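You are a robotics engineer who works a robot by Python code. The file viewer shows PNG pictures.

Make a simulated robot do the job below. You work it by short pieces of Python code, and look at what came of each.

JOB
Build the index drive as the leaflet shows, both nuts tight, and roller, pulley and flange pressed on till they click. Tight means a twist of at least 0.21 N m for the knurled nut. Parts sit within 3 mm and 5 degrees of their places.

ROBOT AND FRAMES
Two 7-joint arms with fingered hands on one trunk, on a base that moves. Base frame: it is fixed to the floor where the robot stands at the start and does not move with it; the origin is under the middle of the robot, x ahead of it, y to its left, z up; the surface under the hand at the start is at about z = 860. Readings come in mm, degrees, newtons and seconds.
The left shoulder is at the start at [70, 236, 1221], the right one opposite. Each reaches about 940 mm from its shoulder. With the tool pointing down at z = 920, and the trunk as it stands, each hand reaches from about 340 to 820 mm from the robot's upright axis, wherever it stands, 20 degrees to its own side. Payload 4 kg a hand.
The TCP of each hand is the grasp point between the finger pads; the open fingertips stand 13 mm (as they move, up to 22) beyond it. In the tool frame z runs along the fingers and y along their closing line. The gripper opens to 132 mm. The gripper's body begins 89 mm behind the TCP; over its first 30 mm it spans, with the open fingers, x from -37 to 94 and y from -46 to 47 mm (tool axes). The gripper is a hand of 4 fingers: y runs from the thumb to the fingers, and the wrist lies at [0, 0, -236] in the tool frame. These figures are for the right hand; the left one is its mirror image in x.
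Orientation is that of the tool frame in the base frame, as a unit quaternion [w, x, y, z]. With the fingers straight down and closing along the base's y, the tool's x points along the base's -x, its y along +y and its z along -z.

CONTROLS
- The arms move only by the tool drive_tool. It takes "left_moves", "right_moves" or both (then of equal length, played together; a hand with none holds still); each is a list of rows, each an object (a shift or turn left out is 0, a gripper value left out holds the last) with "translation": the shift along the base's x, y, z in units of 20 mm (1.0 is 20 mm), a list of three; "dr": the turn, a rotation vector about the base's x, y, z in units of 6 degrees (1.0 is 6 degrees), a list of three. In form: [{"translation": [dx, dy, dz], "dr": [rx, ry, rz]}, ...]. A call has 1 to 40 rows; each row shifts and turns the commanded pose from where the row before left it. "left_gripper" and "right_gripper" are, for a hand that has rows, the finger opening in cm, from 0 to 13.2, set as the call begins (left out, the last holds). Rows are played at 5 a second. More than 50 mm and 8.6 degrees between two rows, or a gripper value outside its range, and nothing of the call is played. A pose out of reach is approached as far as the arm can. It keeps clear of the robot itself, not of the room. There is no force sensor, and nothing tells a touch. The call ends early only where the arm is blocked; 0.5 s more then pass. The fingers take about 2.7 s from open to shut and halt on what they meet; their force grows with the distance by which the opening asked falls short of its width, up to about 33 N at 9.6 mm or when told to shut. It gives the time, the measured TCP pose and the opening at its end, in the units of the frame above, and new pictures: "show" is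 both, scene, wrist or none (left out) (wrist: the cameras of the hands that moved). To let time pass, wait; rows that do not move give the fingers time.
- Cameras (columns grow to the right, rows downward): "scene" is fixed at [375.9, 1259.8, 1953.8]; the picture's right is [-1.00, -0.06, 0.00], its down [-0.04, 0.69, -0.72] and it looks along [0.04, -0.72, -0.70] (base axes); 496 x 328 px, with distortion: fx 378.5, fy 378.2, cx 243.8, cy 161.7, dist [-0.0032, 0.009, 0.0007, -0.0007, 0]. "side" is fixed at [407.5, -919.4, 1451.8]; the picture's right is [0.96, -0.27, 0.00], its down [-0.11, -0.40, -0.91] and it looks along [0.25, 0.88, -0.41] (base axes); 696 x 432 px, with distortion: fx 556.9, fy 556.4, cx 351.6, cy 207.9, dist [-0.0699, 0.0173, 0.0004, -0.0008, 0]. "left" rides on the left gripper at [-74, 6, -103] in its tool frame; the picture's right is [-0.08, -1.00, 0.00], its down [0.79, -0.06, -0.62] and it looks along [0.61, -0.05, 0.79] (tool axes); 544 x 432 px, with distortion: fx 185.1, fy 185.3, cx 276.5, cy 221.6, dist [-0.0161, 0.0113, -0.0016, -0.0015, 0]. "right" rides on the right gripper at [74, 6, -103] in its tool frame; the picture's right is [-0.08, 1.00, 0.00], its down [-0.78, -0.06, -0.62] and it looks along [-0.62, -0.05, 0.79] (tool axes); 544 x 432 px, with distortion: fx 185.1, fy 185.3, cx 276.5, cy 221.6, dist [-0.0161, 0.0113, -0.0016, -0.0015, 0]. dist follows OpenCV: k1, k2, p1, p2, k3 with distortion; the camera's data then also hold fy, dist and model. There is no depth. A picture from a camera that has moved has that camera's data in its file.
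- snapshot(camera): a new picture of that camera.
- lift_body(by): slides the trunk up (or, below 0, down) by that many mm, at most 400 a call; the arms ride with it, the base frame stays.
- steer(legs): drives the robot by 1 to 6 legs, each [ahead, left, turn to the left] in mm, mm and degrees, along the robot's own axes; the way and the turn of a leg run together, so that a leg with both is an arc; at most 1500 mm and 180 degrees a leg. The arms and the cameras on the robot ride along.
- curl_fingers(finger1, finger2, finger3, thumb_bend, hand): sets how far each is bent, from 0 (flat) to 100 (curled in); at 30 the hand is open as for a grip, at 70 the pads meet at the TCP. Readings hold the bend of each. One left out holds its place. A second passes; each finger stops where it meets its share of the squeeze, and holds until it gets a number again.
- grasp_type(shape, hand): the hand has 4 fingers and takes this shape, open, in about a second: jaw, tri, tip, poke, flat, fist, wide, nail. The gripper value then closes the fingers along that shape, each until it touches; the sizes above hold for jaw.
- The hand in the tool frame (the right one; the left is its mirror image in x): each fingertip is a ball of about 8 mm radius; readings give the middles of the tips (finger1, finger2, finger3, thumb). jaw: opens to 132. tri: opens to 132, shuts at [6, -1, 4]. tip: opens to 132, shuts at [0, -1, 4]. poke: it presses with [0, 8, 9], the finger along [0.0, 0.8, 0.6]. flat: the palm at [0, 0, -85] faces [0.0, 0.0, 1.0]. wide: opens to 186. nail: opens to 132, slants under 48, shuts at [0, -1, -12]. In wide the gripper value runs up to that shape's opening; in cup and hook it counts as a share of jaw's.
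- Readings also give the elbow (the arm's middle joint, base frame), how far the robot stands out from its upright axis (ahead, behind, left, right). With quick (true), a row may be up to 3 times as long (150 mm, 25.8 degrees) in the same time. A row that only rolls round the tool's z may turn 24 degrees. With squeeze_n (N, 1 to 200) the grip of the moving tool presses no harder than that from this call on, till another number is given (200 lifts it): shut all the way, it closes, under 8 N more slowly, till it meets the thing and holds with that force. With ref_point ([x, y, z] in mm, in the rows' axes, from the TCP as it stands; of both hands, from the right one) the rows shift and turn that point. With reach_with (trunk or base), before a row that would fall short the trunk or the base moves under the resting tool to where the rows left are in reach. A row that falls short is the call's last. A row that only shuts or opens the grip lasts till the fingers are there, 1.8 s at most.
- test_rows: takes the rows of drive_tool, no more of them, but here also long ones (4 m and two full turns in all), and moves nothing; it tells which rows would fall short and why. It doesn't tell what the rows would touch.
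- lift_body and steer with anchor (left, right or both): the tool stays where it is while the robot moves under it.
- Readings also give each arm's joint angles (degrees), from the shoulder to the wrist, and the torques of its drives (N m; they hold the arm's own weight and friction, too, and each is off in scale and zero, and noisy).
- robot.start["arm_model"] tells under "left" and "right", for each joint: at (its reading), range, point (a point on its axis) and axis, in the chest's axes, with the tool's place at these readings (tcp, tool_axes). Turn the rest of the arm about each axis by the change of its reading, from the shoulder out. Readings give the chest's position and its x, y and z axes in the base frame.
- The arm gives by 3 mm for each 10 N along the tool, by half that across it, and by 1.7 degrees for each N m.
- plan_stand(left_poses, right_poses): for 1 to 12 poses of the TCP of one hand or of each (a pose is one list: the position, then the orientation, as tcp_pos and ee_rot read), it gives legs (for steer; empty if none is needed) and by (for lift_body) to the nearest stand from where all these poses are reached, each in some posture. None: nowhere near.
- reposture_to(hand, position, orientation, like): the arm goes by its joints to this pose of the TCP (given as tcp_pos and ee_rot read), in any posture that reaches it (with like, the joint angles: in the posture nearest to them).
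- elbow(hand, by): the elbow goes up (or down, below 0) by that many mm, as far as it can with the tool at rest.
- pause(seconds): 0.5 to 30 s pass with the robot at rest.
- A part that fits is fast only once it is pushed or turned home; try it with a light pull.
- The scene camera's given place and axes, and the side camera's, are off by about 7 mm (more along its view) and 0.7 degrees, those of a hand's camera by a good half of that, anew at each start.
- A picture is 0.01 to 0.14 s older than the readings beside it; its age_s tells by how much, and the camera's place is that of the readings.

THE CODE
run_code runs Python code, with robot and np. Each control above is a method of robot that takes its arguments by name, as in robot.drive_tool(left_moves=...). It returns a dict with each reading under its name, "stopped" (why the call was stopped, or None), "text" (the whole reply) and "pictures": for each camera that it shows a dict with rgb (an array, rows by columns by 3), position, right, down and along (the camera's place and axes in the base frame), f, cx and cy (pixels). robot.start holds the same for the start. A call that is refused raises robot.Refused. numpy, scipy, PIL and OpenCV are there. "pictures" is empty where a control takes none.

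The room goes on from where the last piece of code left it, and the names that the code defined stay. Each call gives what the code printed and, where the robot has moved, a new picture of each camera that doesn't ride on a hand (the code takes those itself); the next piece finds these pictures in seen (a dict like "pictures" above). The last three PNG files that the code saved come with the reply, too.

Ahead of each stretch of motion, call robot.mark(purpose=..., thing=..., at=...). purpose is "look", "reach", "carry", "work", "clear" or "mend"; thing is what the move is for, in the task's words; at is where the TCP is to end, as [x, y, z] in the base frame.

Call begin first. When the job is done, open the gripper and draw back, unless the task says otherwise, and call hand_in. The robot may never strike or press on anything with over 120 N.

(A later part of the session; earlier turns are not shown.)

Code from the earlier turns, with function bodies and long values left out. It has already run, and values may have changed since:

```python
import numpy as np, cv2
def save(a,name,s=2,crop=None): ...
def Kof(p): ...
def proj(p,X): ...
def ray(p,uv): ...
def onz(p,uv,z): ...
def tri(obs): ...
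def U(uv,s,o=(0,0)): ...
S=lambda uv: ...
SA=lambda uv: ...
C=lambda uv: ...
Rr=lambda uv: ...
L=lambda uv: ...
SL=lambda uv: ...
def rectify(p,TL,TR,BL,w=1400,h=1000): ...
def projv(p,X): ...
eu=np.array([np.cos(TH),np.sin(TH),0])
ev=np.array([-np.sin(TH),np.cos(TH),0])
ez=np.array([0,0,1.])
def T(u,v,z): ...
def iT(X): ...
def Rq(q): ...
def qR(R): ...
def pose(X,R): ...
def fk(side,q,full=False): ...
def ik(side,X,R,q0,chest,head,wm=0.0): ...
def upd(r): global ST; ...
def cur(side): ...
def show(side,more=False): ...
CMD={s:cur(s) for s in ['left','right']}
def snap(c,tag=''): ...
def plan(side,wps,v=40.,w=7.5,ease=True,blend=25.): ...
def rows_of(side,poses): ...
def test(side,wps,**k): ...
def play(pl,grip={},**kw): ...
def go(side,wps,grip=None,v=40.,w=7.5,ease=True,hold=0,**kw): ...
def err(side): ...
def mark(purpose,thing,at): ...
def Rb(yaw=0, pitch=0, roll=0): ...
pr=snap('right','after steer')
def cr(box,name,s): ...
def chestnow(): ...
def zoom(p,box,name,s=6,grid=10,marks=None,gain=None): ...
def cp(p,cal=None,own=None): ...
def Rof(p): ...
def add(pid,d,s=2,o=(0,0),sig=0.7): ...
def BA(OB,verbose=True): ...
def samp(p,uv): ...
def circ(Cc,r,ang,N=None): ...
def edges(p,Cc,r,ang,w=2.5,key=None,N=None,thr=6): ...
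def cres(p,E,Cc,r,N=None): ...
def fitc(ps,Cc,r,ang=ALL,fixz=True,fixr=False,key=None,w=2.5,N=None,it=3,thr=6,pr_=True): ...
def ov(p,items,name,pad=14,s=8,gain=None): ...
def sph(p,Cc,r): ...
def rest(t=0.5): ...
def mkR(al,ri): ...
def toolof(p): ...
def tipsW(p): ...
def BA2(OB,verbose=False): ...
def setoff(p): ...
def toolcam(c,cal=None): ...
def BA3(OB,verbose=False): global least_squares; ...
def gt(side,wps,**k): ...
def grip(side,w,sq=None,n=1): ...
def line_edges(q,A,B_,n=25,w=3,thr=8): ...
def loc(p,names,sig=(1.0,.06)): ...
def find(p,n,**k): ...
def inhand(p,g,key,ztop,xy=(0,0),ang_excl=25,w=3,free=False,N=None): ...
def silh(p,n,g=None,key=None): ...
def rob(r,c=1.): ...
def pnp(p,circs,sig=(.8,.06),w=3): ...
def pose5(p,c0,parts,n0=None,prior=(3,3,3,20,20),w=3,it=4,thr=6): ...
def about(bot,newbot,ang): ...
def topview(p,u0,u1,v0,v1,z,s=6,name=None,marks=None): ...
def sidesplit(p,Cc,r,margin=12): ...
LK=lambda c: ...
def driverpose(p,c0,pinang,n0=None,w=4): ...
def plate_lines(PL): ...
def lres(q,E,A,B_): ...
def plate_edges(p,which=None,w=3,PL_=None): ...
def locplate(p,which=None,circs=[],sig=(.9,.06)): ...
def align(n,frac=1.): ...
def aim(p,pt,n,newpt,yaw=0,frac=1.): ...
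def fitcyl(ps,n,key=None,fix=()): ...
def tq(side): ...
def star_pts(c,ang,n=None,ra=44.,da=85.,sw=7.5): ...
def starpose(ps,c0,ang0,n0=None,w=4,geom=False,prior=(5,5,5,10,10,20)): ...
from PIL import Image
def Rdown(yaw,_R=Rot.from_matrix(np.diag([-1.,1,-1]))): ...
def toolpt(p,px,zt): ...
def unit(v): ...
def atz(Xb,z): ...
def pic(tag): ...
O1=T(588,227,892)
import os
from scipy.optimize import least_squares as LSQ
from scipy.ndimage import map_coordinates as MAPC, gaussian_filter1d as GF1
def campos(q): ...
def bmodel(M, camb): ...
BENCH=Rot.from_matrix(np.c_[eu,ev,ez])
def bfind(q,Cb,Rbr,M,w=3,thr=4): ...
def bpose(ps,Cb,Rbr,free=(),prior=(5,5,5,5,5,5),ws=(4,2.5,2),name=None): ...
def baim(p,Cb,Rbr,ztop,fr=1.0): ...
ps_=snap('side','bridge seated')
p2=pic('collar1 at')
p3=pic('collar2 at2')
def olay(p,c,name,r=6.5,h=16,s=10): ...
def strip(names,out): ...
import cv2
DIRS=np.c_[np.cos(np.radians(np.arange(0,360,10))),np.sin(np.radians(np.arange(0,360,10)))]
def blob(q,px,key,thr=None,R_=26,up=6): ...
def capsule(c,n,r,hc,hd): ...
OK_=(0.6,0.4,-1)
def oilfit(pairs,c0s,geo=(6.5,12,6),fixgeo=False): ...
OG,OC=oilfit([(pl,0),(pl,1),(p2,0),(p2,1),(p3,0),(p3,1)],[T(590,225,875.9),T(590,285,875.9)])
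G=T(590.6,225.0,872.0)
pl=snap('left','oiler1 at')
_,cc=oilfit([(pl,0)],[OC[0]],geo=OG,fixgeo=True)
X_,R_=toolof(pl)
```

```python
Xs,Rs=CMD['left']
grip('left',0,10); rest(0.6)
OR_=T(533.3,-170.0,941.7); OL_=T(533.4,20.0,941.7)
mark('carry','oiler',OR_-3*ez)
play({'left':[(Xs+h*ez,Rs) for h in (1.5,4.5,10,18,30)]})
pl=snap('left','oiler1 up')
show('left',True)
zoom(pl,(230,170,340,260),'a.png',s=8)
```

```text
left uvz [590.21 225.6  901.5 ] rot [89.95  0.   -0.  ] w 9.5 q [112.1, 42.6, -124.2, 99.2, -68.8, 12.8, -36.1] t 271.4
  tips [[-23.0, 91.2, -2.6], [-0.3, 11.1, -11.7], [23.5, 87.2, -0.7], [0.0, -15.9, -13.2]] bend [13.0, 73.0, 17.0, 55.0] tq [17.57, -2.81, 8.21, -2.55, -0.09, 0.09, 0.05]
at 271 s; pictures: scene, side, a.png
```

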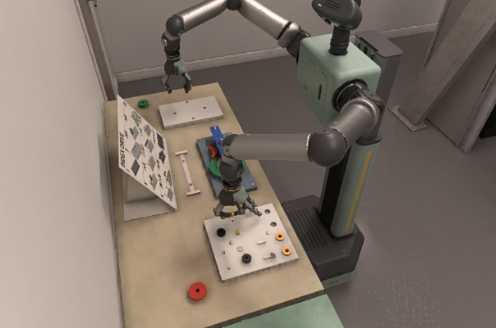

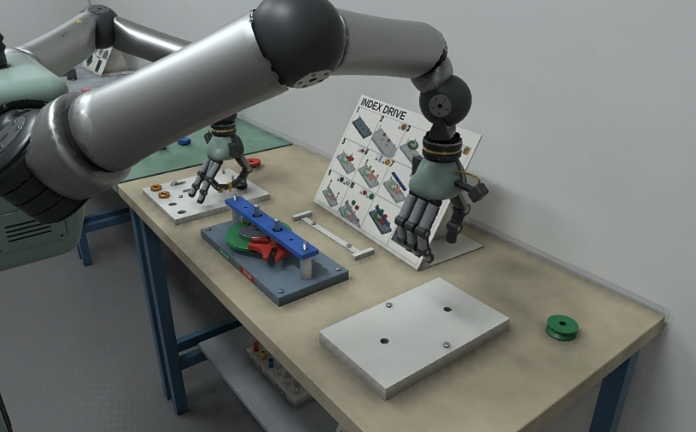

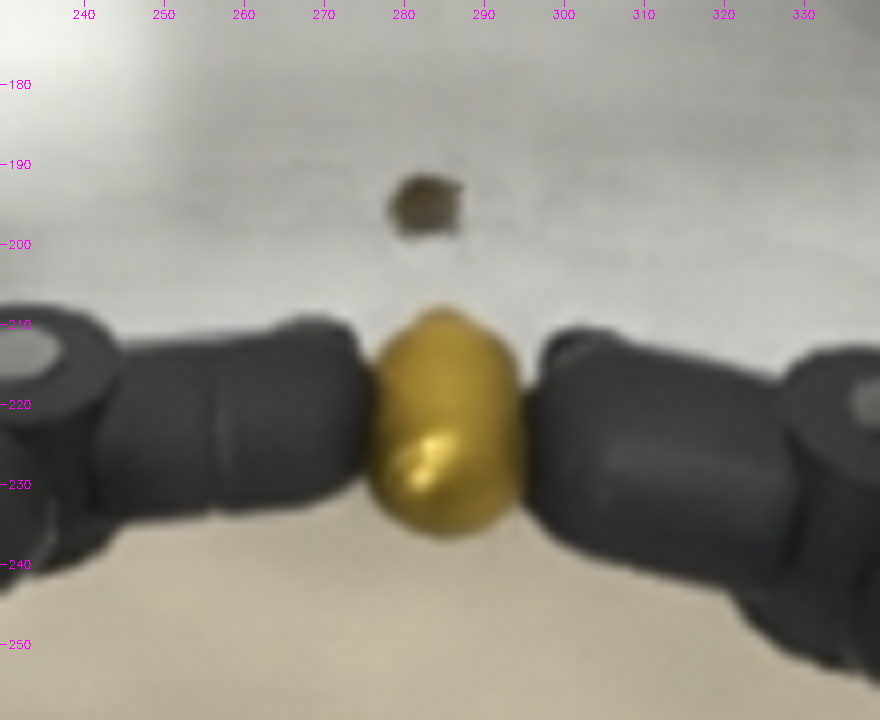

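```python
inh=np.array([0,-1.2,4.0])
Hh=atz(OR_,947)-Rb(90).apply(inh)-1.2*eu+1.0*ez
wps=[(T(585,190,975),Rb(90)),(T(560,40,995),Rb(90)),(T(540,-150,988),Rb(90)),(Hh,Rb(90))]
go('left',wps,v=40,hold=2)
pl=snap('left','oiler1 hover'); locplate(pl)
show('left',True)
Cl,Rl,_=bpose([pl],T(533.3,-75,941.7),BENCH,prior=(5,5,1,0.3,0.3,0.5),name='b.png')
zoom(pl,(230,170,340,260),'a.png',s=8)
```

```text
own [-0.91 -0.    0.18] [ 0.01 -0.01 -0.01] {'front': (36, np.float64(0.03)), 'back': (35, np.float64(0.02))}
true [ 532.75 -171.25  950.78] off [ 1.85 -1.25 -1.22] rot [-0.    0.04  0.01]
left uvz [ 531.94 -170.55  949.6 ] rot [89.95  0.   -0.  ] w 9.5 q [113.3, -9.4, -111.6, 82.8, -67.3, 25.7, 2.7] t 275.4
  tips [[-23.0, 91.2, -2.6], [-0.3, 11.1, -11.7], [23.1, 86.0, 0.2], [0.0, -15.9, -13.2]] bend [13.0, 73.0, 18.0, 55.0] tq [18.7, 4.92, 7.57, -3.12, 0.08, -0.02, 0.08]
bridge [533.59 -75.05 942.78] rot [ 0.05  0.01 -0.03] [87] med 0.23 sd [0.06 0.07 0.27 0.11 0.28 0.05] {}
  end holes [533.66  69.95 942.91] [ 533.52 -220.05  942.66]
at 275 s; pictures: scene, side, b.png, a.png
```

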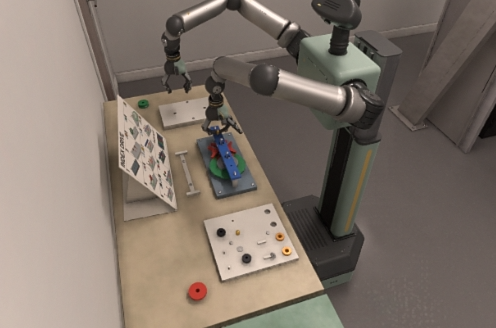

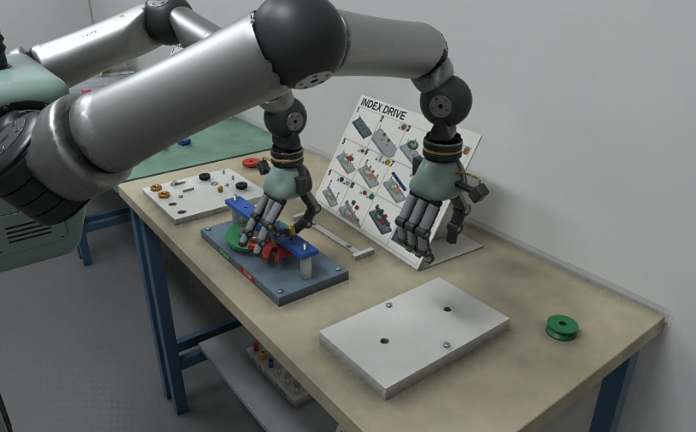

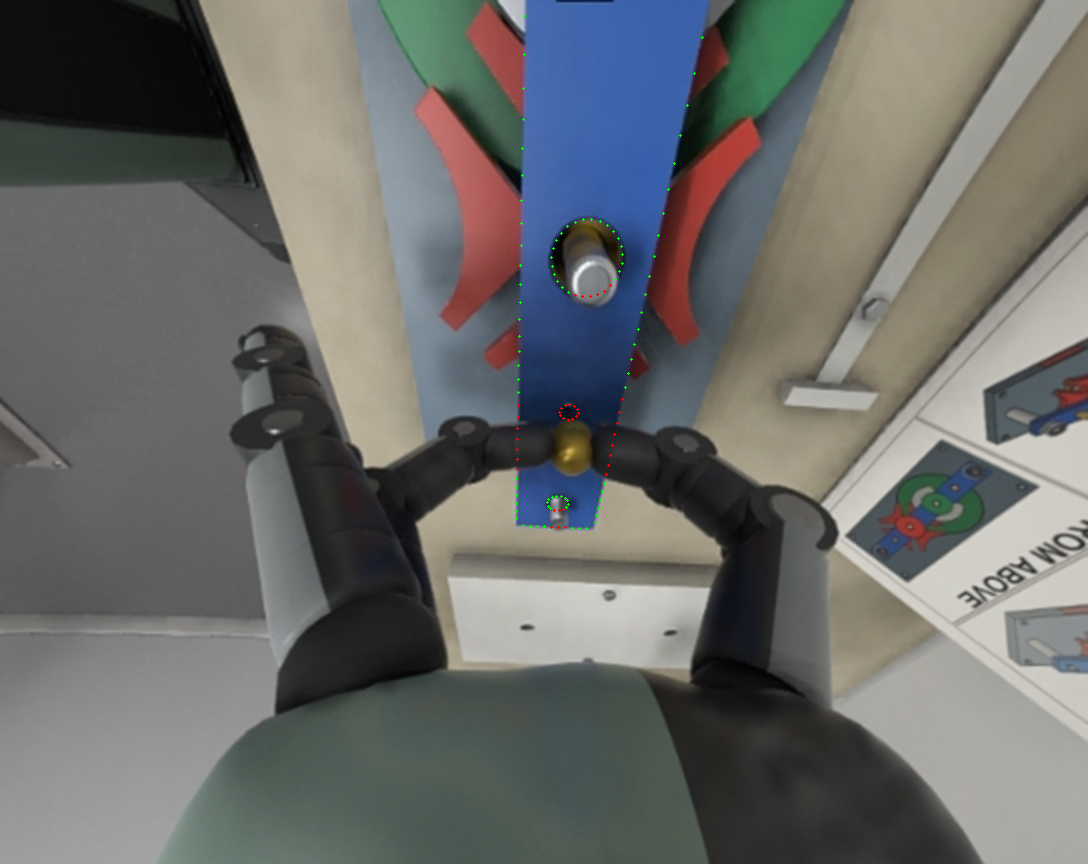

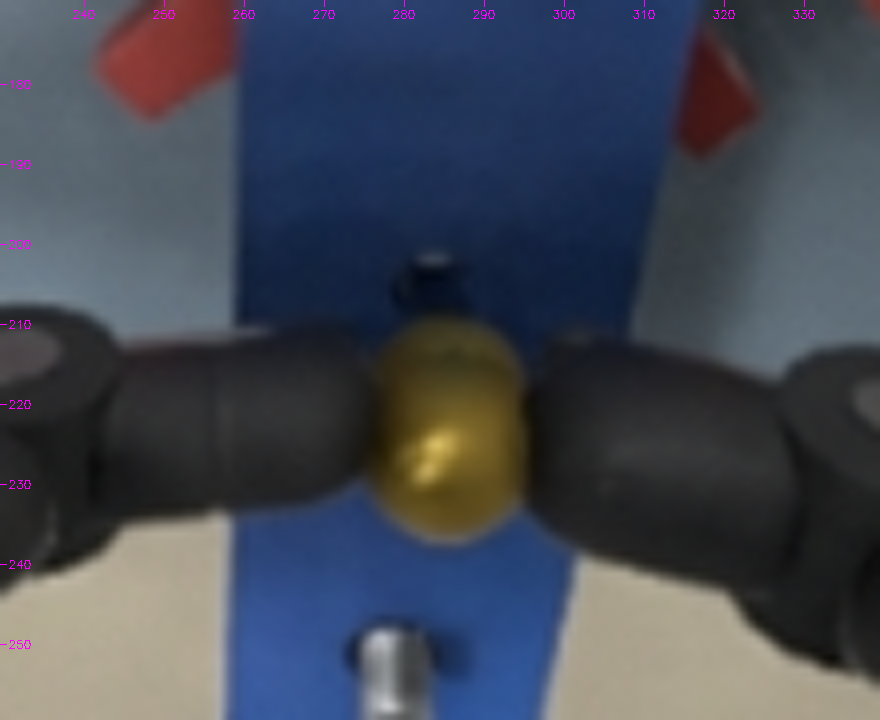

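```python
zoom(pic('oiler1 at'),(268,195,302,242),'t1.png',s=13,gain=1.4)
zoom(pic('oiler1 up'),(268,195,302,242),'t2.png',s=13,gain=1.4)
zoom(pl,(268,195,302,242),'t3.png',s=13,gain=2.5)
strip(['t1.png','t2.png','t3.png'],'a.png')
ps_=snap('side','oiler1 hover'); zoom(ps_,(265,205,325,255),'b.png',s=14,gain=1.6)
pr=snap('right','oiler1 hover R'); zoom(pr,(300,260,400,350),'c.png',s=8,gain=1.6)
```

```text
Traceback (most recent call last):
  File "code140", line 1, in <module>
    zoom(pic('oiler1 at'),(268,195,302,242),'t1.png',s=13,gain=1.4)
    ~~~~^^^^^^^^^^^^^^^^^^^^^^^^^^^^^^^^^^^^^^^^^^^^^^^^^^^^^^^^^^^
  File "code14", line 4, in zoom
    if gain: a=np.clip((a.astype(float)-gain[0])*255/(gain[1]-gain[0]),0,255).astype(np.uint8)
                                        ~~~~^^^
TypeError: 'float' object is not subscriptable
at 275 s; pictures: none, as the robot has not moved
```

```python
zoom(pic('oiler1 at'),(268,195,302,242),'t1.png',s=13,gain=(0,200))
zoom(pic('oiler1 up'),(268,195,302,242),'t2.png',s=13,gain=(0,200))
zoom(pl,(268,195,302,242),'t3.png',s=13,gain=(0,110))
strip(['t1.png','t2.png','t3.png'],'a.png')
ps_=snap('side','oiler1 hover'); zoom(ps_,(265,205,325,255),'b.png',s=14,gain=(0,170))
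pr=snap('right','oiler1 hover R'); zoom(pr,(300,260,400,350),'c.png',s=8,gain=(0,170))
```

```text
at 275 s; pictures: a.png, b.png, c.png
```

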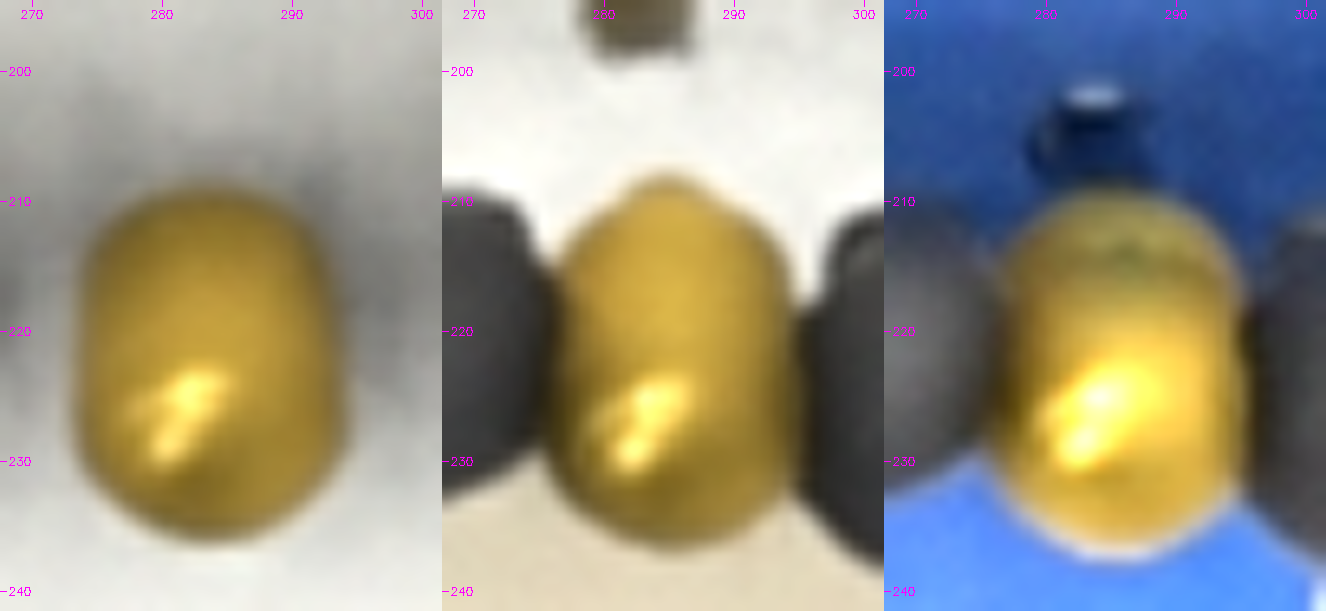

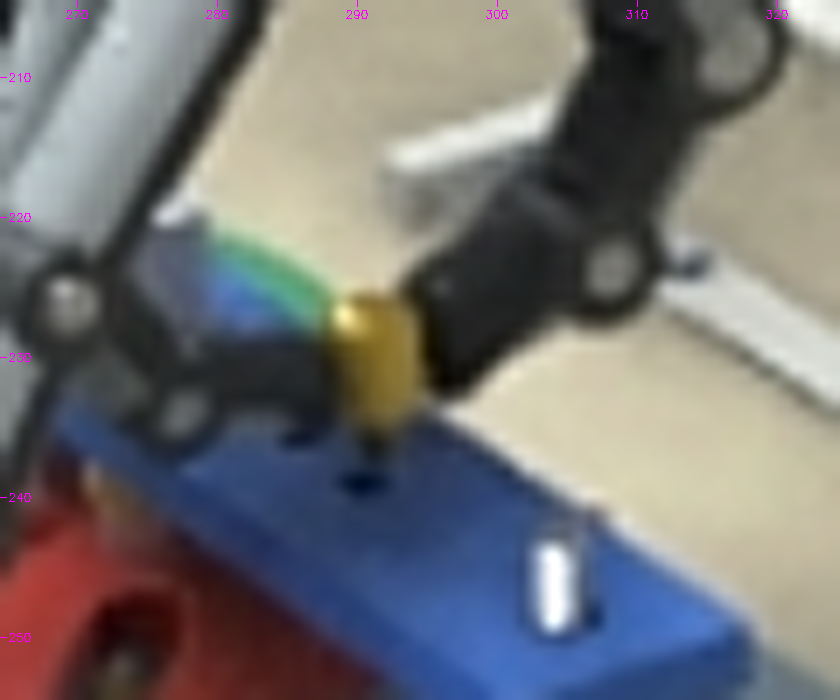

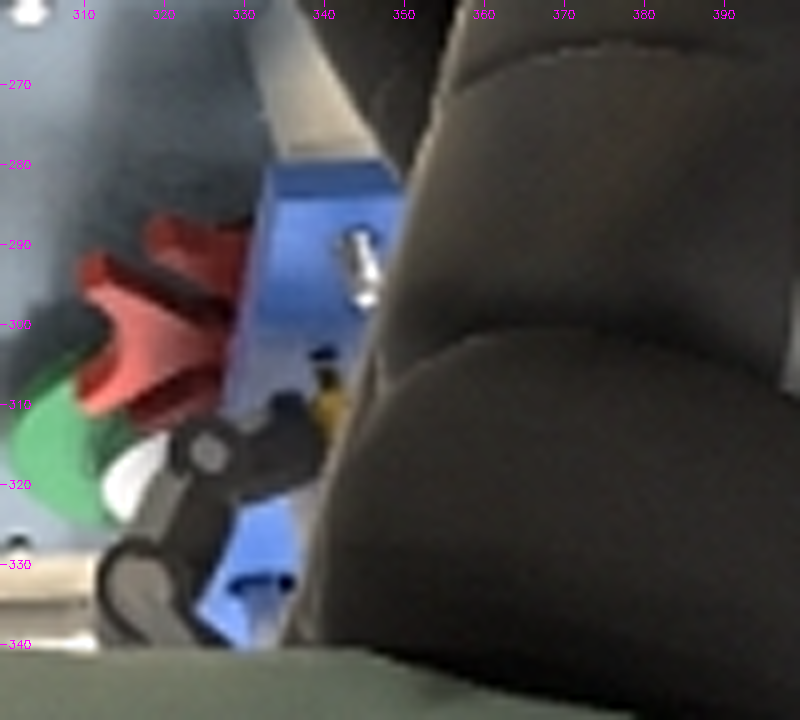

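```python
print(iT(onz(cp(pl),(283.5,205.8),942.0)))
inh=np.array([0.1,-1.2,-3.9])
X_,R_=toolof(pl); ob=X_+R_.apply(inh); print(iT(ob))
hole=Cl+Rl.apply([0,-95,0])
Xs,Rs=CMD['left']
d=atz(hole,0)-atz(ob,0); print(iT(d+T(0,0,0)))
go('left',[(Xs+d-2.5*ez,Rs)],v=3,hold=2)
pl=snap('left','oiler1 hover2'); locplate(pl)
Cl,Rl,_=bpose([pl],T(533.5,-75,942),BENCH,prior=(5,5,1,0.3,0.3,0.5))
X_,R_=toolof(pl); ob=X_+R_.apply(inh); hole=Cl+Rl.apply([0,-95,0]); print(iT(ob),iT(hole))
zoom(pl,(268,195,302,242),'a.png',s=13,gain=(0,110))
```

```text
[ 533.25 -170.53  942.  ]
[ 533.95 -171.35  954.67]
[-0.4  1.3  0. ]
own [-0.88 -0.   -0.04] [ 0.01 -0.   -0.02] {'front': (36, np.float64(-0.0)), 'back': (34, np.float64(-0.01))}
true [ 532.21 -168.96  948.05] off [ 1.72 -0.26 -1.45] rot [ 0.01 -0.01 -0.04]
bridge [533.49 -74.71 942.88] rot [ 0.07  0.05 -0.06] [89] med 0.24 sd [0.06 0.08 0.27 0.11 0.28 0.05] {}
  end holes [533.64  70.29 943.05] [ 533.35 -219.7   942.71]
[ 533.41 -169.06  951.95] [ 533.4  -169.71  942.77]
at 276 s; pictures: scene, side, a.png
```

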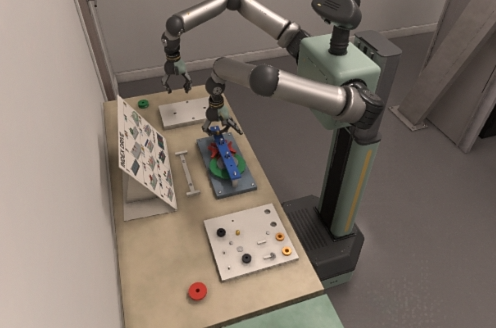

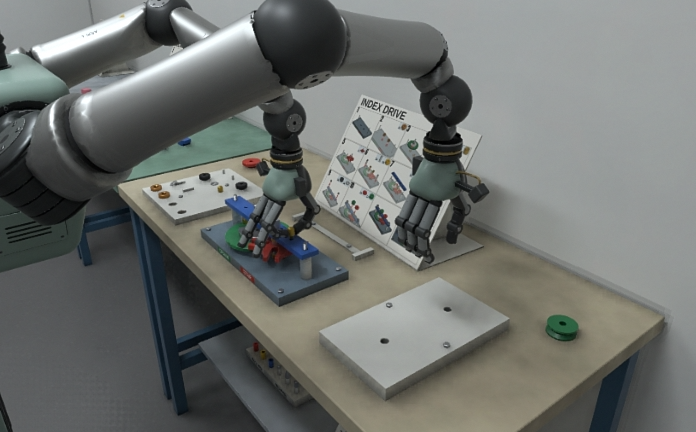

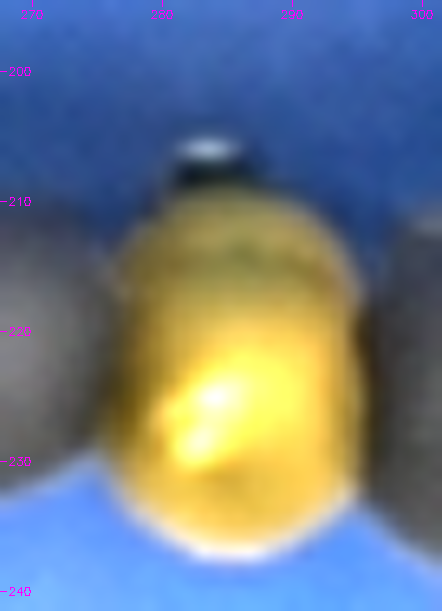

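```python
Xs,Rs=CMD['left']
go('left',[(Xs-0.5*ev-1.0*ez,Rs),(Xs-0.5*ev-9.3*ez,Rs)],v=2.5,hold=2)
pl=snap('left','oiler1 in'); locplate(pl)
Cl,Rl,_=bpose([pl],T(533.5,-75,942),BENCH,prior=(5,5,1,0.3,0.3,0.5))
X_,R_=toolof(pl); ob=X_+R_.apply(inh); hole=Cl+Rl.apply([0,-95,0]); print(iT(ob),iT(hole))
zoom(pl,(268,195,302,242),'t1.png',s=13,gain=(0,110))
ps_=snap('side','oiler1 in'); zoom(ps_,(265,205,325,255),'t2.png',s=12,gain=(0,170))
strip(['t1.png','t2.png'],'a.png')
```

```text
own [ 0.23 -0.04  0.02] [ 0.01 -0.    0.01] {'front': (34, np.float64(-0.0)), 'back': (33, np.float64(0.0)), 'right': (3, np.float64(0.03))}
true [ 532.   -168.46  939.05] off [ 1.5   0.74 -1.15] rot [ 0.05 -0.    0.06]
bridge [533.37 -74.85 942.76] rot [0.   0.02 0.07] [90] med 0.24 sd [0.06 0.07 0.23 0.1  0.27 0.05] {}
  end holes [533.19  70.15 942.76] [ 533.55 -219.85  942.76]
[ 533.2  -168.56  942.95] [ 533.49 -169.85  942.76]
at 278 s; pictures: scene, side, a.png
```

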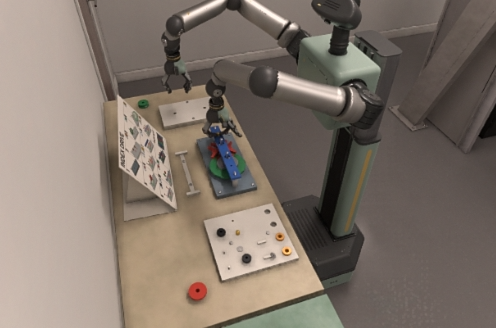

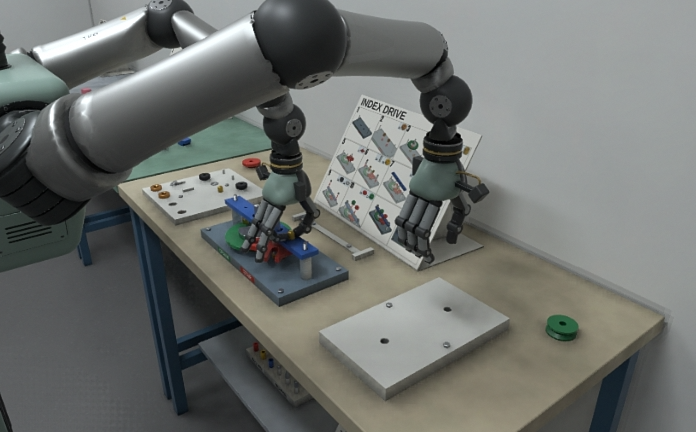

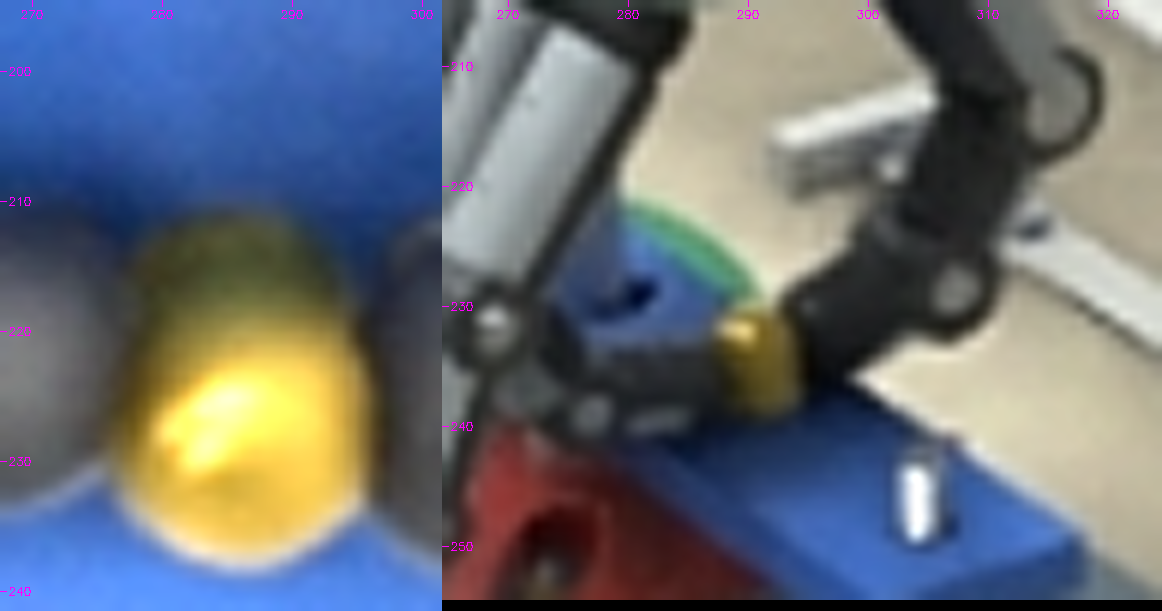

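```python
Xs,Rs=CMD['left']
mark('clear','oiler',atz(Xs,980))
grip('left',26)
go('left',[(atz(Xs,975),Rs)],v=18)
pl=snap('left','oiler1 left'); locplate(pl)
_,cc=oilfit([(pl,0)],[atz(hole,942.3)],geo=OG,fixgeo=True)
zoom(pl,(240,150,330,250),'b.png',s=7)
G=T(591.2,285.1,872.0)
mark('reach','oiler',G)
wps=[(T(545,-80,992),Rb(100)),(T(580,200,975),Rb(170)),(atz(G,905),Rb(195))]
go('left',wps,v=40,w=8,hold=2)
pl=snap('left','oiler2'); loc(pl,['knurl2','bush3'])
_,cc=oilfit([(pl,0)],[OC[1]],geo=OG,fixgeo=True)
X_,R_=toolof(pl); print(R_.inv().apply(cc[0]-X_))
show('left',True)
Image.fromarray(pl['rgb']).resize((1088,864),Image.LANCZOS).save('a.png')
```

```text
own [0.3  0.   0.21] [0.   0.   0.01] {'front': (37, np.float64(0.0)), 'back': (39, np.float64(0.0))}
true [ 531.5  -166.31  973.2 ] off [ 1.    2.89 -1.8 ] rot [-0.    0.06  0.03]
geo [ 5.75 14.03  2.27] [array([ 533.52, -170.2 ,  942.3 ])] med 0.49670588584052666
pnp own [-1.19  0.11 -0.39  0.02  0.    0.01] med 0.1
true [592.2  286.22 903.06] off [ 1.    1.12 -1.94] rot [-0.11  0.08 -0.09]
geo [ 5.75 14.03  2.27] [array([590.43, 285.24, 875.9 ])] med 0.22488301357071805
[-1.91  0.45 27.17]
left uvz [593.04 285.71 904.  ] rot [-165.15    0.11   -0.04] w 24.6 q [112.3, 48.7, -124.6, 95.7, -71.1, 12.7, 59.3] t 285.6
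  tips [[-22.8, 101.6, -11.9], [0.3, 21.3, -11.0], [23.4, 102.7, -12.5], [-0.2, -23.2, -11.7]] bend [1.0, 67.0, 1.0, 51.0] tq [17.25, -3.89, 8.62, -2.22, 0.0, 0.05, 0.15]
at 286 s; pictures: scene, side, b.png, a.png
```

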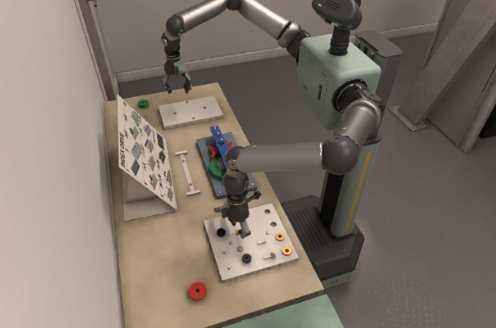

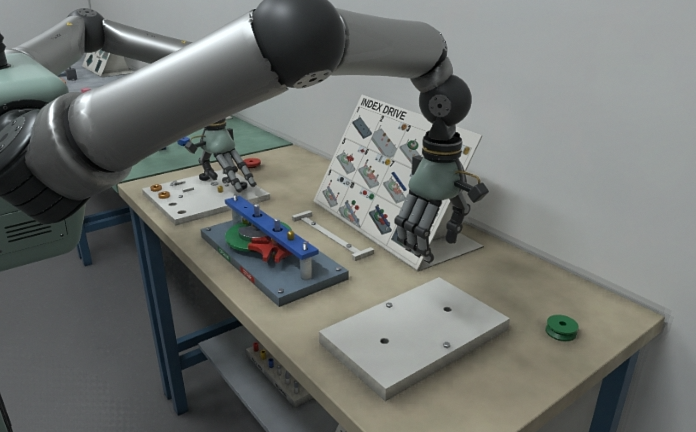

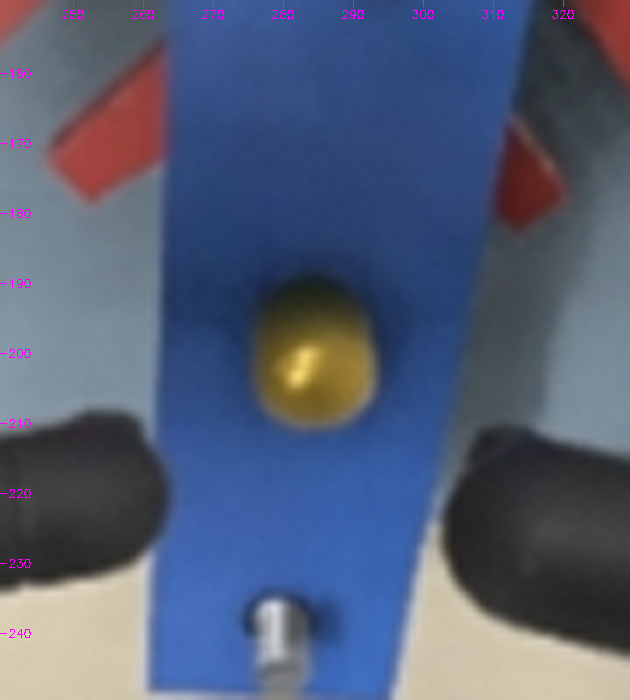

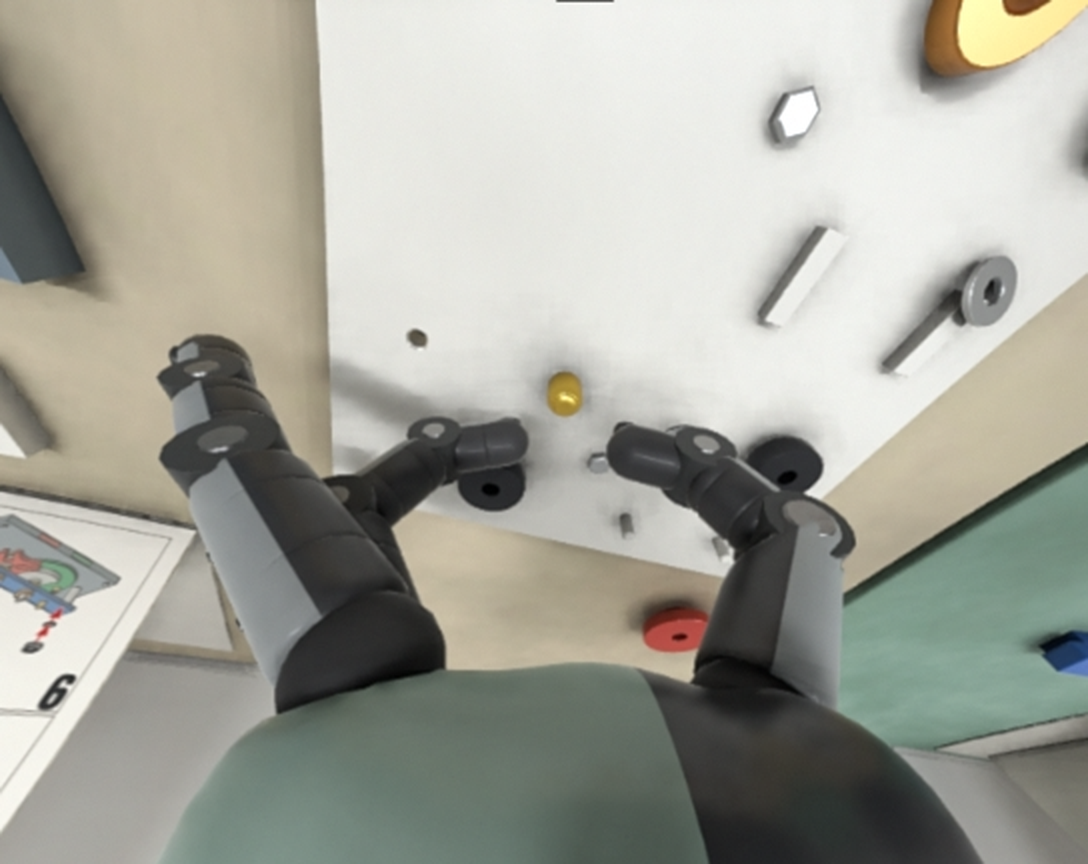

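```python
Xs,Rs=CMD['left']
dd=R_.apply(R_.inv().apply(cc[0]-X_)-np.array([-0.1,-0.6,-3.8]))
go('left',[(Xs+dd,Rs)],v=12,hold=1)
pl=snap('left','oiler2 at'); loc(pl,['knurl2'])
_,cc=oilfit([(pl,0)],[OC[1]],geo=OG,fixgeo=True)
X_,R_=toolof(pl); d=R_.inv().apply(cc[0]-X_); print(d)
zoom(pl,(230,170,340,260),'a.png',s=8)
```

```text
pnp own [-0.09  0.9   0.05 -0.    0.01 -0.  ] med 0.08
true [592.73 284.47 872.34] off [ 3.05  0.91 -1.7 ] rot [ 0.05  0.02 -0.12]
geo [ 5.75 14.03  2.27] [array([590.83, 285.01, 875.9 ])] med 0.3104774522261522
[-1.69 -1.01 -3.56]
at 287 s; pictures: scene, side, a.png
```

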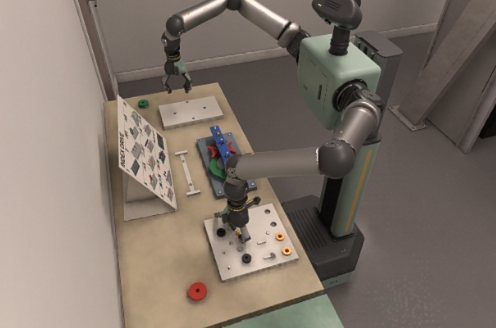

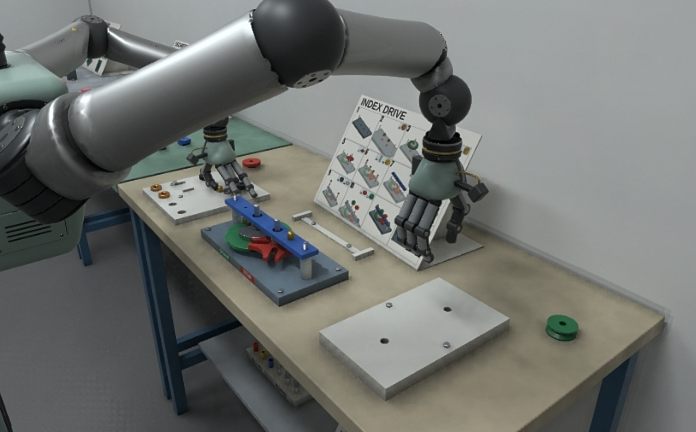

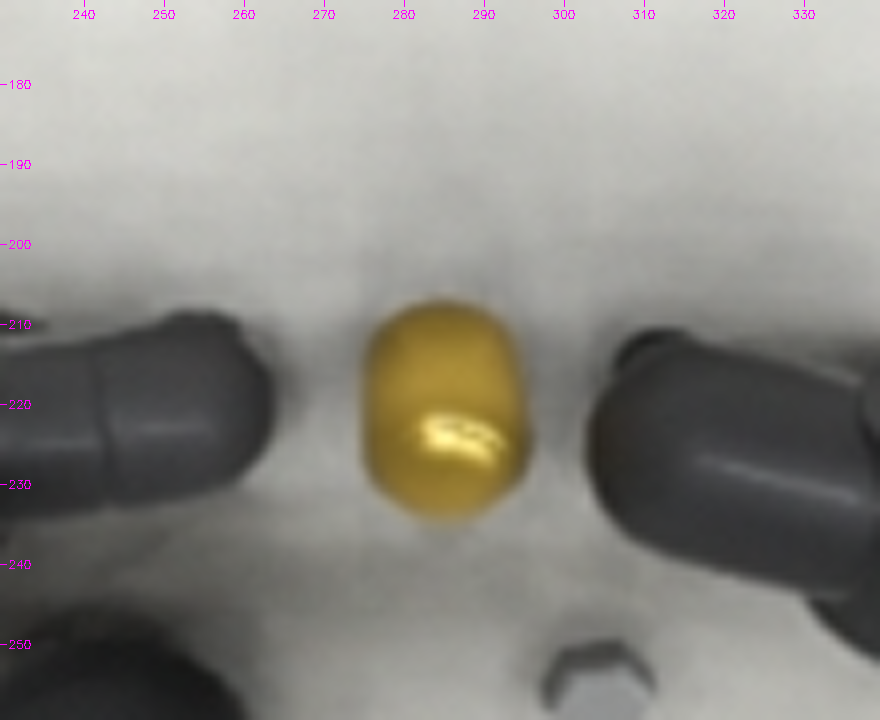

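```python
Xs,Rs=CMD['left']
go('left',[(Xs+R_.apply([-1.4,0,0]),Rs)],v=3)
pl=snap('left','oiler2 at2'); loc(pl,['knurl2'])
_,cc=oilfit([(pl,0)],[OC[1]],geo=OG,fixgeo=True)
X_,R_=toolof(pl); d=R_.inv().apply(cc[0]-X_); print(d)
if abs(d[0])<0.9:
    Xs,Rs=CMD['left']
    grip('left',0,10); rest(0.6)
    mark('carry','oiler',OL_-3*ez)
    play({'left':[(Xs+h*ez,Rs) for h in (1.5,4.5,10,18,30)]})
    pl=snap('left','oiler2 up')
    show('left',True)
zoom(pic('oiler2 at2'),(268,195,302,242),'t1.png',s=13,gain=(0,200))
zoom(pl,(268,195,302,242),'t2.png',s=13,gain=(0,200))
zoom(pic('oiler1 up'),(268,195,302,242),'t3.png',s=13,gain=(0,200))
strip(['t1.png','t2.png','t3.png'],'a.png')
```

```text
pnp own [ 0.33  0.21  0.27 -0.   -0.   -0.  ] med 0.08
true [591.04 284.14 872.1 ] off [ 2.72  0.94 -1.93] rot [ 0.07  0.08 -0.05]
geo [ 5.75 14.03  2.27] [array([590.99, 284.98, 875.9 ])] med 0.38925634711006296
[ 0.17 -0.83 -3.79]
left uvz [588.85 284.89 902.4 ] rot [-165.15   -0.04   -0.11] w 9.1 q [111.6, 49.2, -123.3, 96.4, -71.8, 11.9, 59.6] t 290.0
  tips [[-22.9, 82.1, 2.7], [0.0, 12.4, -10.8], [22.3, 85.9, 1.4], [0.3, -15.1, -12.1]] bend [22.0, 73.0, 17.0, 56.0] tq [17.62, -3.37, 8.92, -2.07, -0.01, 0.13, 0.04]
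at 290 s; pictures: scene, side, a.png
```

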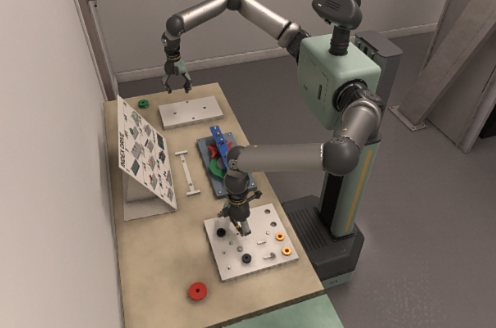

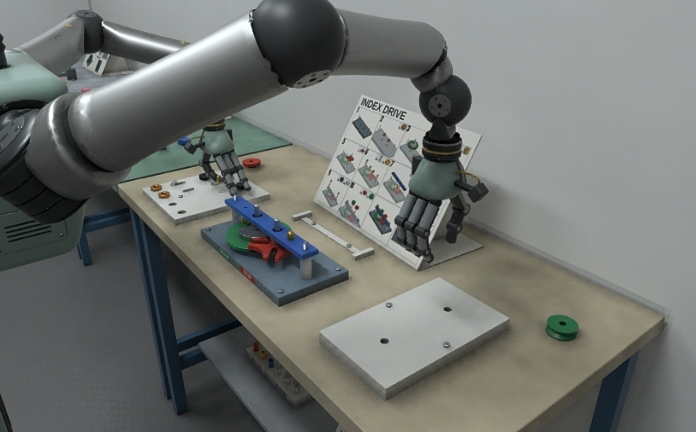

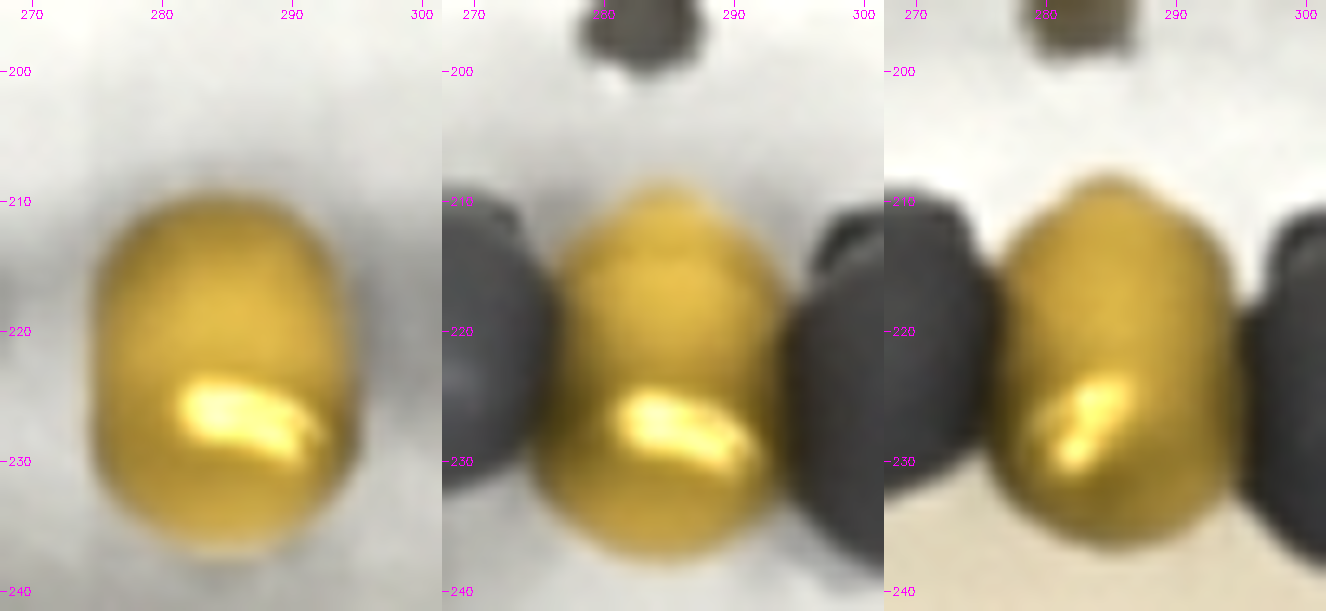

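```python
inh=np.array([0.4,-0.85,-3.8])
Rp=Rb(110)
Hh=atz(OL_,955)-Rp.apply(inh)-1.5*eu-1.0*ev+1.2*ez
wps=[(T(580,250,970),Rb(175)),(T(545,70,990),Rb(118)),(Hh,Rp)]
go('left',wps,v=36,w=8,hold=2)
pl=snap('left','oiler2 hover'); locplate(pl)
show('left',True)
Cl,Rl,_=bpose([pl],T(533.4,-75,942.3),BENCH,prior=(5,5,1,0.3,0.3,0.5),name='b.png')
X_,R_=toolof(pl); ob=X_+R_.apply(inh); hole=Cl+Rl.apply([0,95,0]); print(iT(ob),iT(hole))
zoom(pl,(268,195,302,242),'a.png',s=13,gain=(0,130))
```

```text
own [-0.77  0.11 -0.17] [0.05 0.   0.  ] {'front': (42, np.float64(0.08)), 'back': (51, np.float64(-0.09)), 'left': (32, np.float64(-0.01)), 'right': (6, np.float64(0.17))}
true [533.75  18.33 949.55] off [ 2.79 -0.75 -2.85] rot [-0.08  0.13  0.19]
left uvz [533.44  18.54 949.8 ] rot [110.19   0.2   -0.16] w 9.6 q [115.1, 20.3, -114.3, 107.7, -68.5, 17.9, 15.7] t 293.9
  tips [[-22.8, 84.0, 0.4], [0.0, 12.4, -10.8], [23.2, 92.7, -4.4], [0.3, -15.1, -12.1]] bend [20.0, 73.0, 11.0, 56.0] tq [18.53, 1.16, 7.87, -2.02, -0.04, -0.01, 0.04]
bridge [533.27 -75.53 941.95] rot [-0.4  -0.92 -0.04] [161] med 0.24 sd [0.08 0.05 0.11 0.09 0.5  0.04] {}
  end holes [533.37  69.47 940.93] [ 533.17 -220.52  942.96]
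[534.7   18.26 953.35] [533.34  19.47 941.28]
at 294 s; pictures: scene, side, b.png, a.png
```

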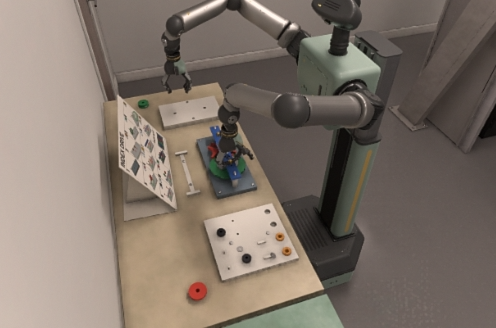

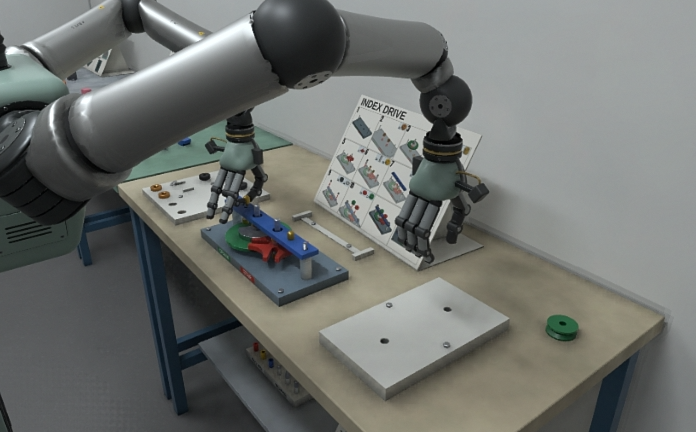

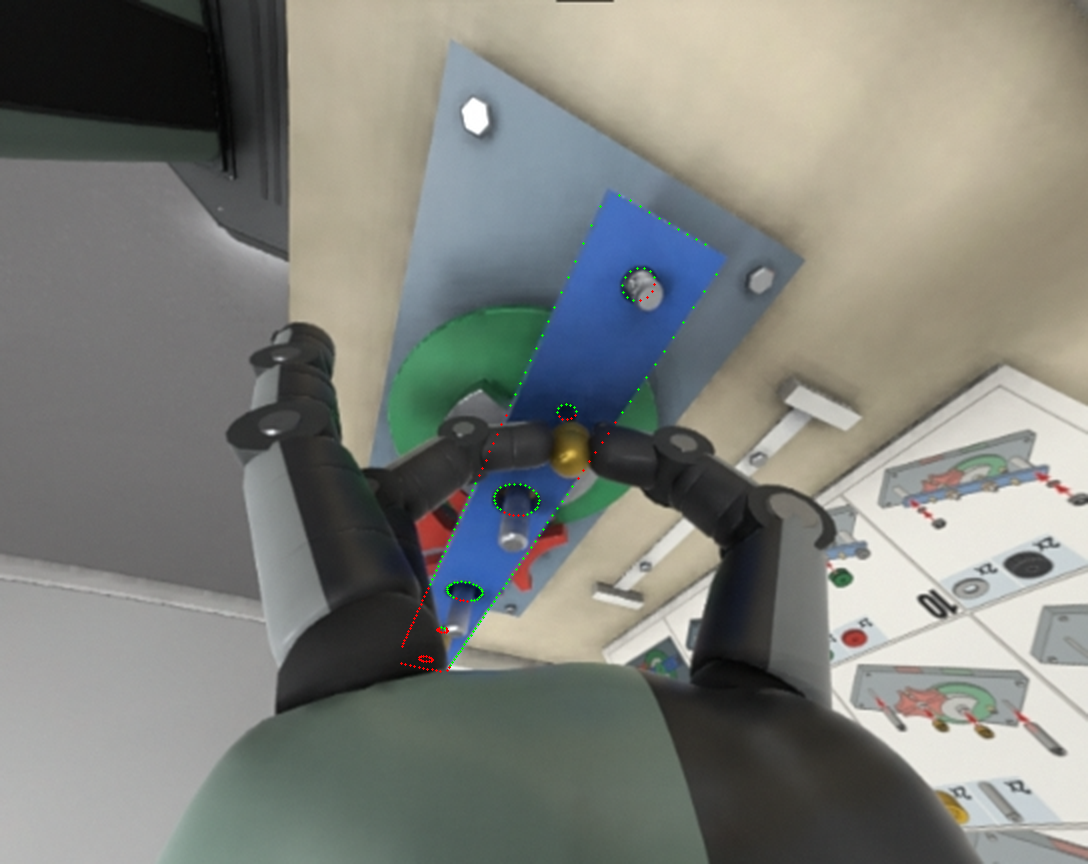

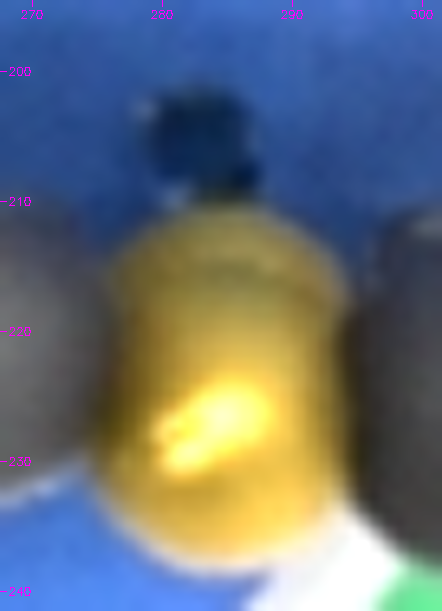

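```python
inh=np.array([0.7,-0.85,-3.8])
Xs,Rs=CMD['left']
go('left',[(Xs-1.4*eu+1.0*ev-2.3*ez,Rs)],v=3,hold=2)
pl=snap('left','oiler2 hover2'); locplate(pl)
Cl,Rl,_=bpose([pl],T(533.4,-75,942.3),BENCH,prior=(5,5,1,0.3,0.3,0.5))
X_,R_=toolof(pl); ob=X_+R_.apply(inh); hole=Cl+Rl.apply([0,95,0]); print(iT(ob),iT(hole))
zoom(pl,(268,195,302,242),'a.png',s=13,gain=(0,130))
```

```text
own [ 1.   -0.42 -0.4 ] [ 0.03  0.03 -0.  ] {'front': (41, np.float64(0.03)), 'back': (50, np.float64(-0.1)), 'left': (32, np.float64(-0.03)), 'right': (5, np.float64(0.31))}
true [531.71  19.86 947.75] off [ 2.15 -0.22 -2.35] rot [-0.11  0.13  0.17]
bridge [533.4  -75.68 941.89] rot [-0.36 -0.87 -0.03] [153] med 0.25 sd [0.09 0.06 0.11 0.09 0.54 0.04] {}
  end holes [533.49  69.31 940.98] [ 533.32 -220.68  942.79]
[532.76  19.5  951.55] [533.46  19.31 941.29]
at 295 s; pictures: scene, side, a.png
```

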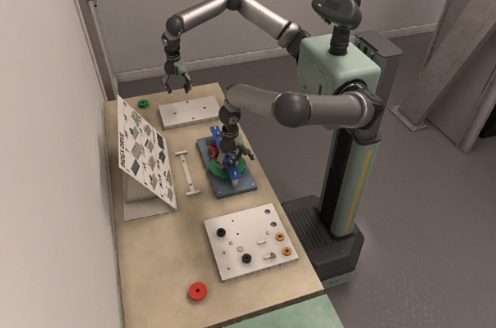

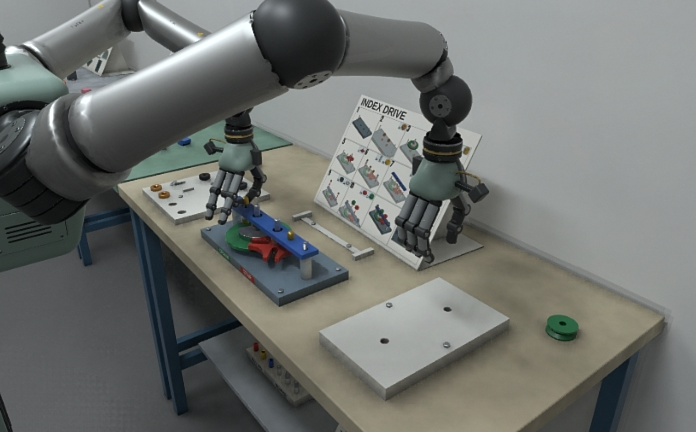

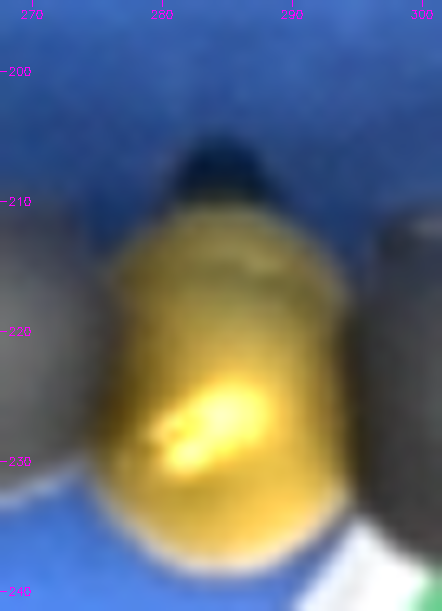

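```python
Xs,Rs=CMD['left']
dl=0.5*eu-0.4*ev
go('left',[(Xs+dl-1.0*ez,Rs),(Xs+dl-9.7*ez,Rs)],v=2.5,hold=2)
pl=snap('left','oiler2 in'); locplate(pl)
Cl,Rl,_=bpose([pl],T(533.4,-75,942),BENCH,prior=(5,5,1,0.3,0.3,0.5))
X_,R_=toolof(pl); ob=X_+R_.apply(inh); hole=Cl+Rl.apply([0,95,0]); print(iT(ob),iT(hole))
zoom(pl,(268,195,302,242),'t1.png',s=13,gain=(0,110))
ps_=snap('side','oiler2 in'); zoom(ps_,(215,175,275,225),'t2.png',s=12,gain=(0,200))
strip(['t1.png','t2.png'],'a.png')
```

```text
own [-1.06 -0.65 -0.68] [ 0.04 -0.   -0.01] {'front': (39, np.float64(0.08)), 'back': (49, np.float64(-0.1)), 'left': (32, np.float64(-0.05)), 'right': (5, np.float64(0.23))}
true [532.    20.62 939.05] off [ 1.93  0.94 -1.35] rot [-0.    0.13  0.17]
bridge [533.44 -75.89 941.92] rot [-0.36 -1.07 -0.06] [146] med 0.25 sd [0.09 0.06 0.1  0.09 0.53 0.04] {}
  end holes [533.6   69.11 941.01] [ 533.28 -220.89  942.83]
[533.05  20.26 942.85] [533.55  19.11 941.32]
at 296 s; pictures: scene, side, a.png
```

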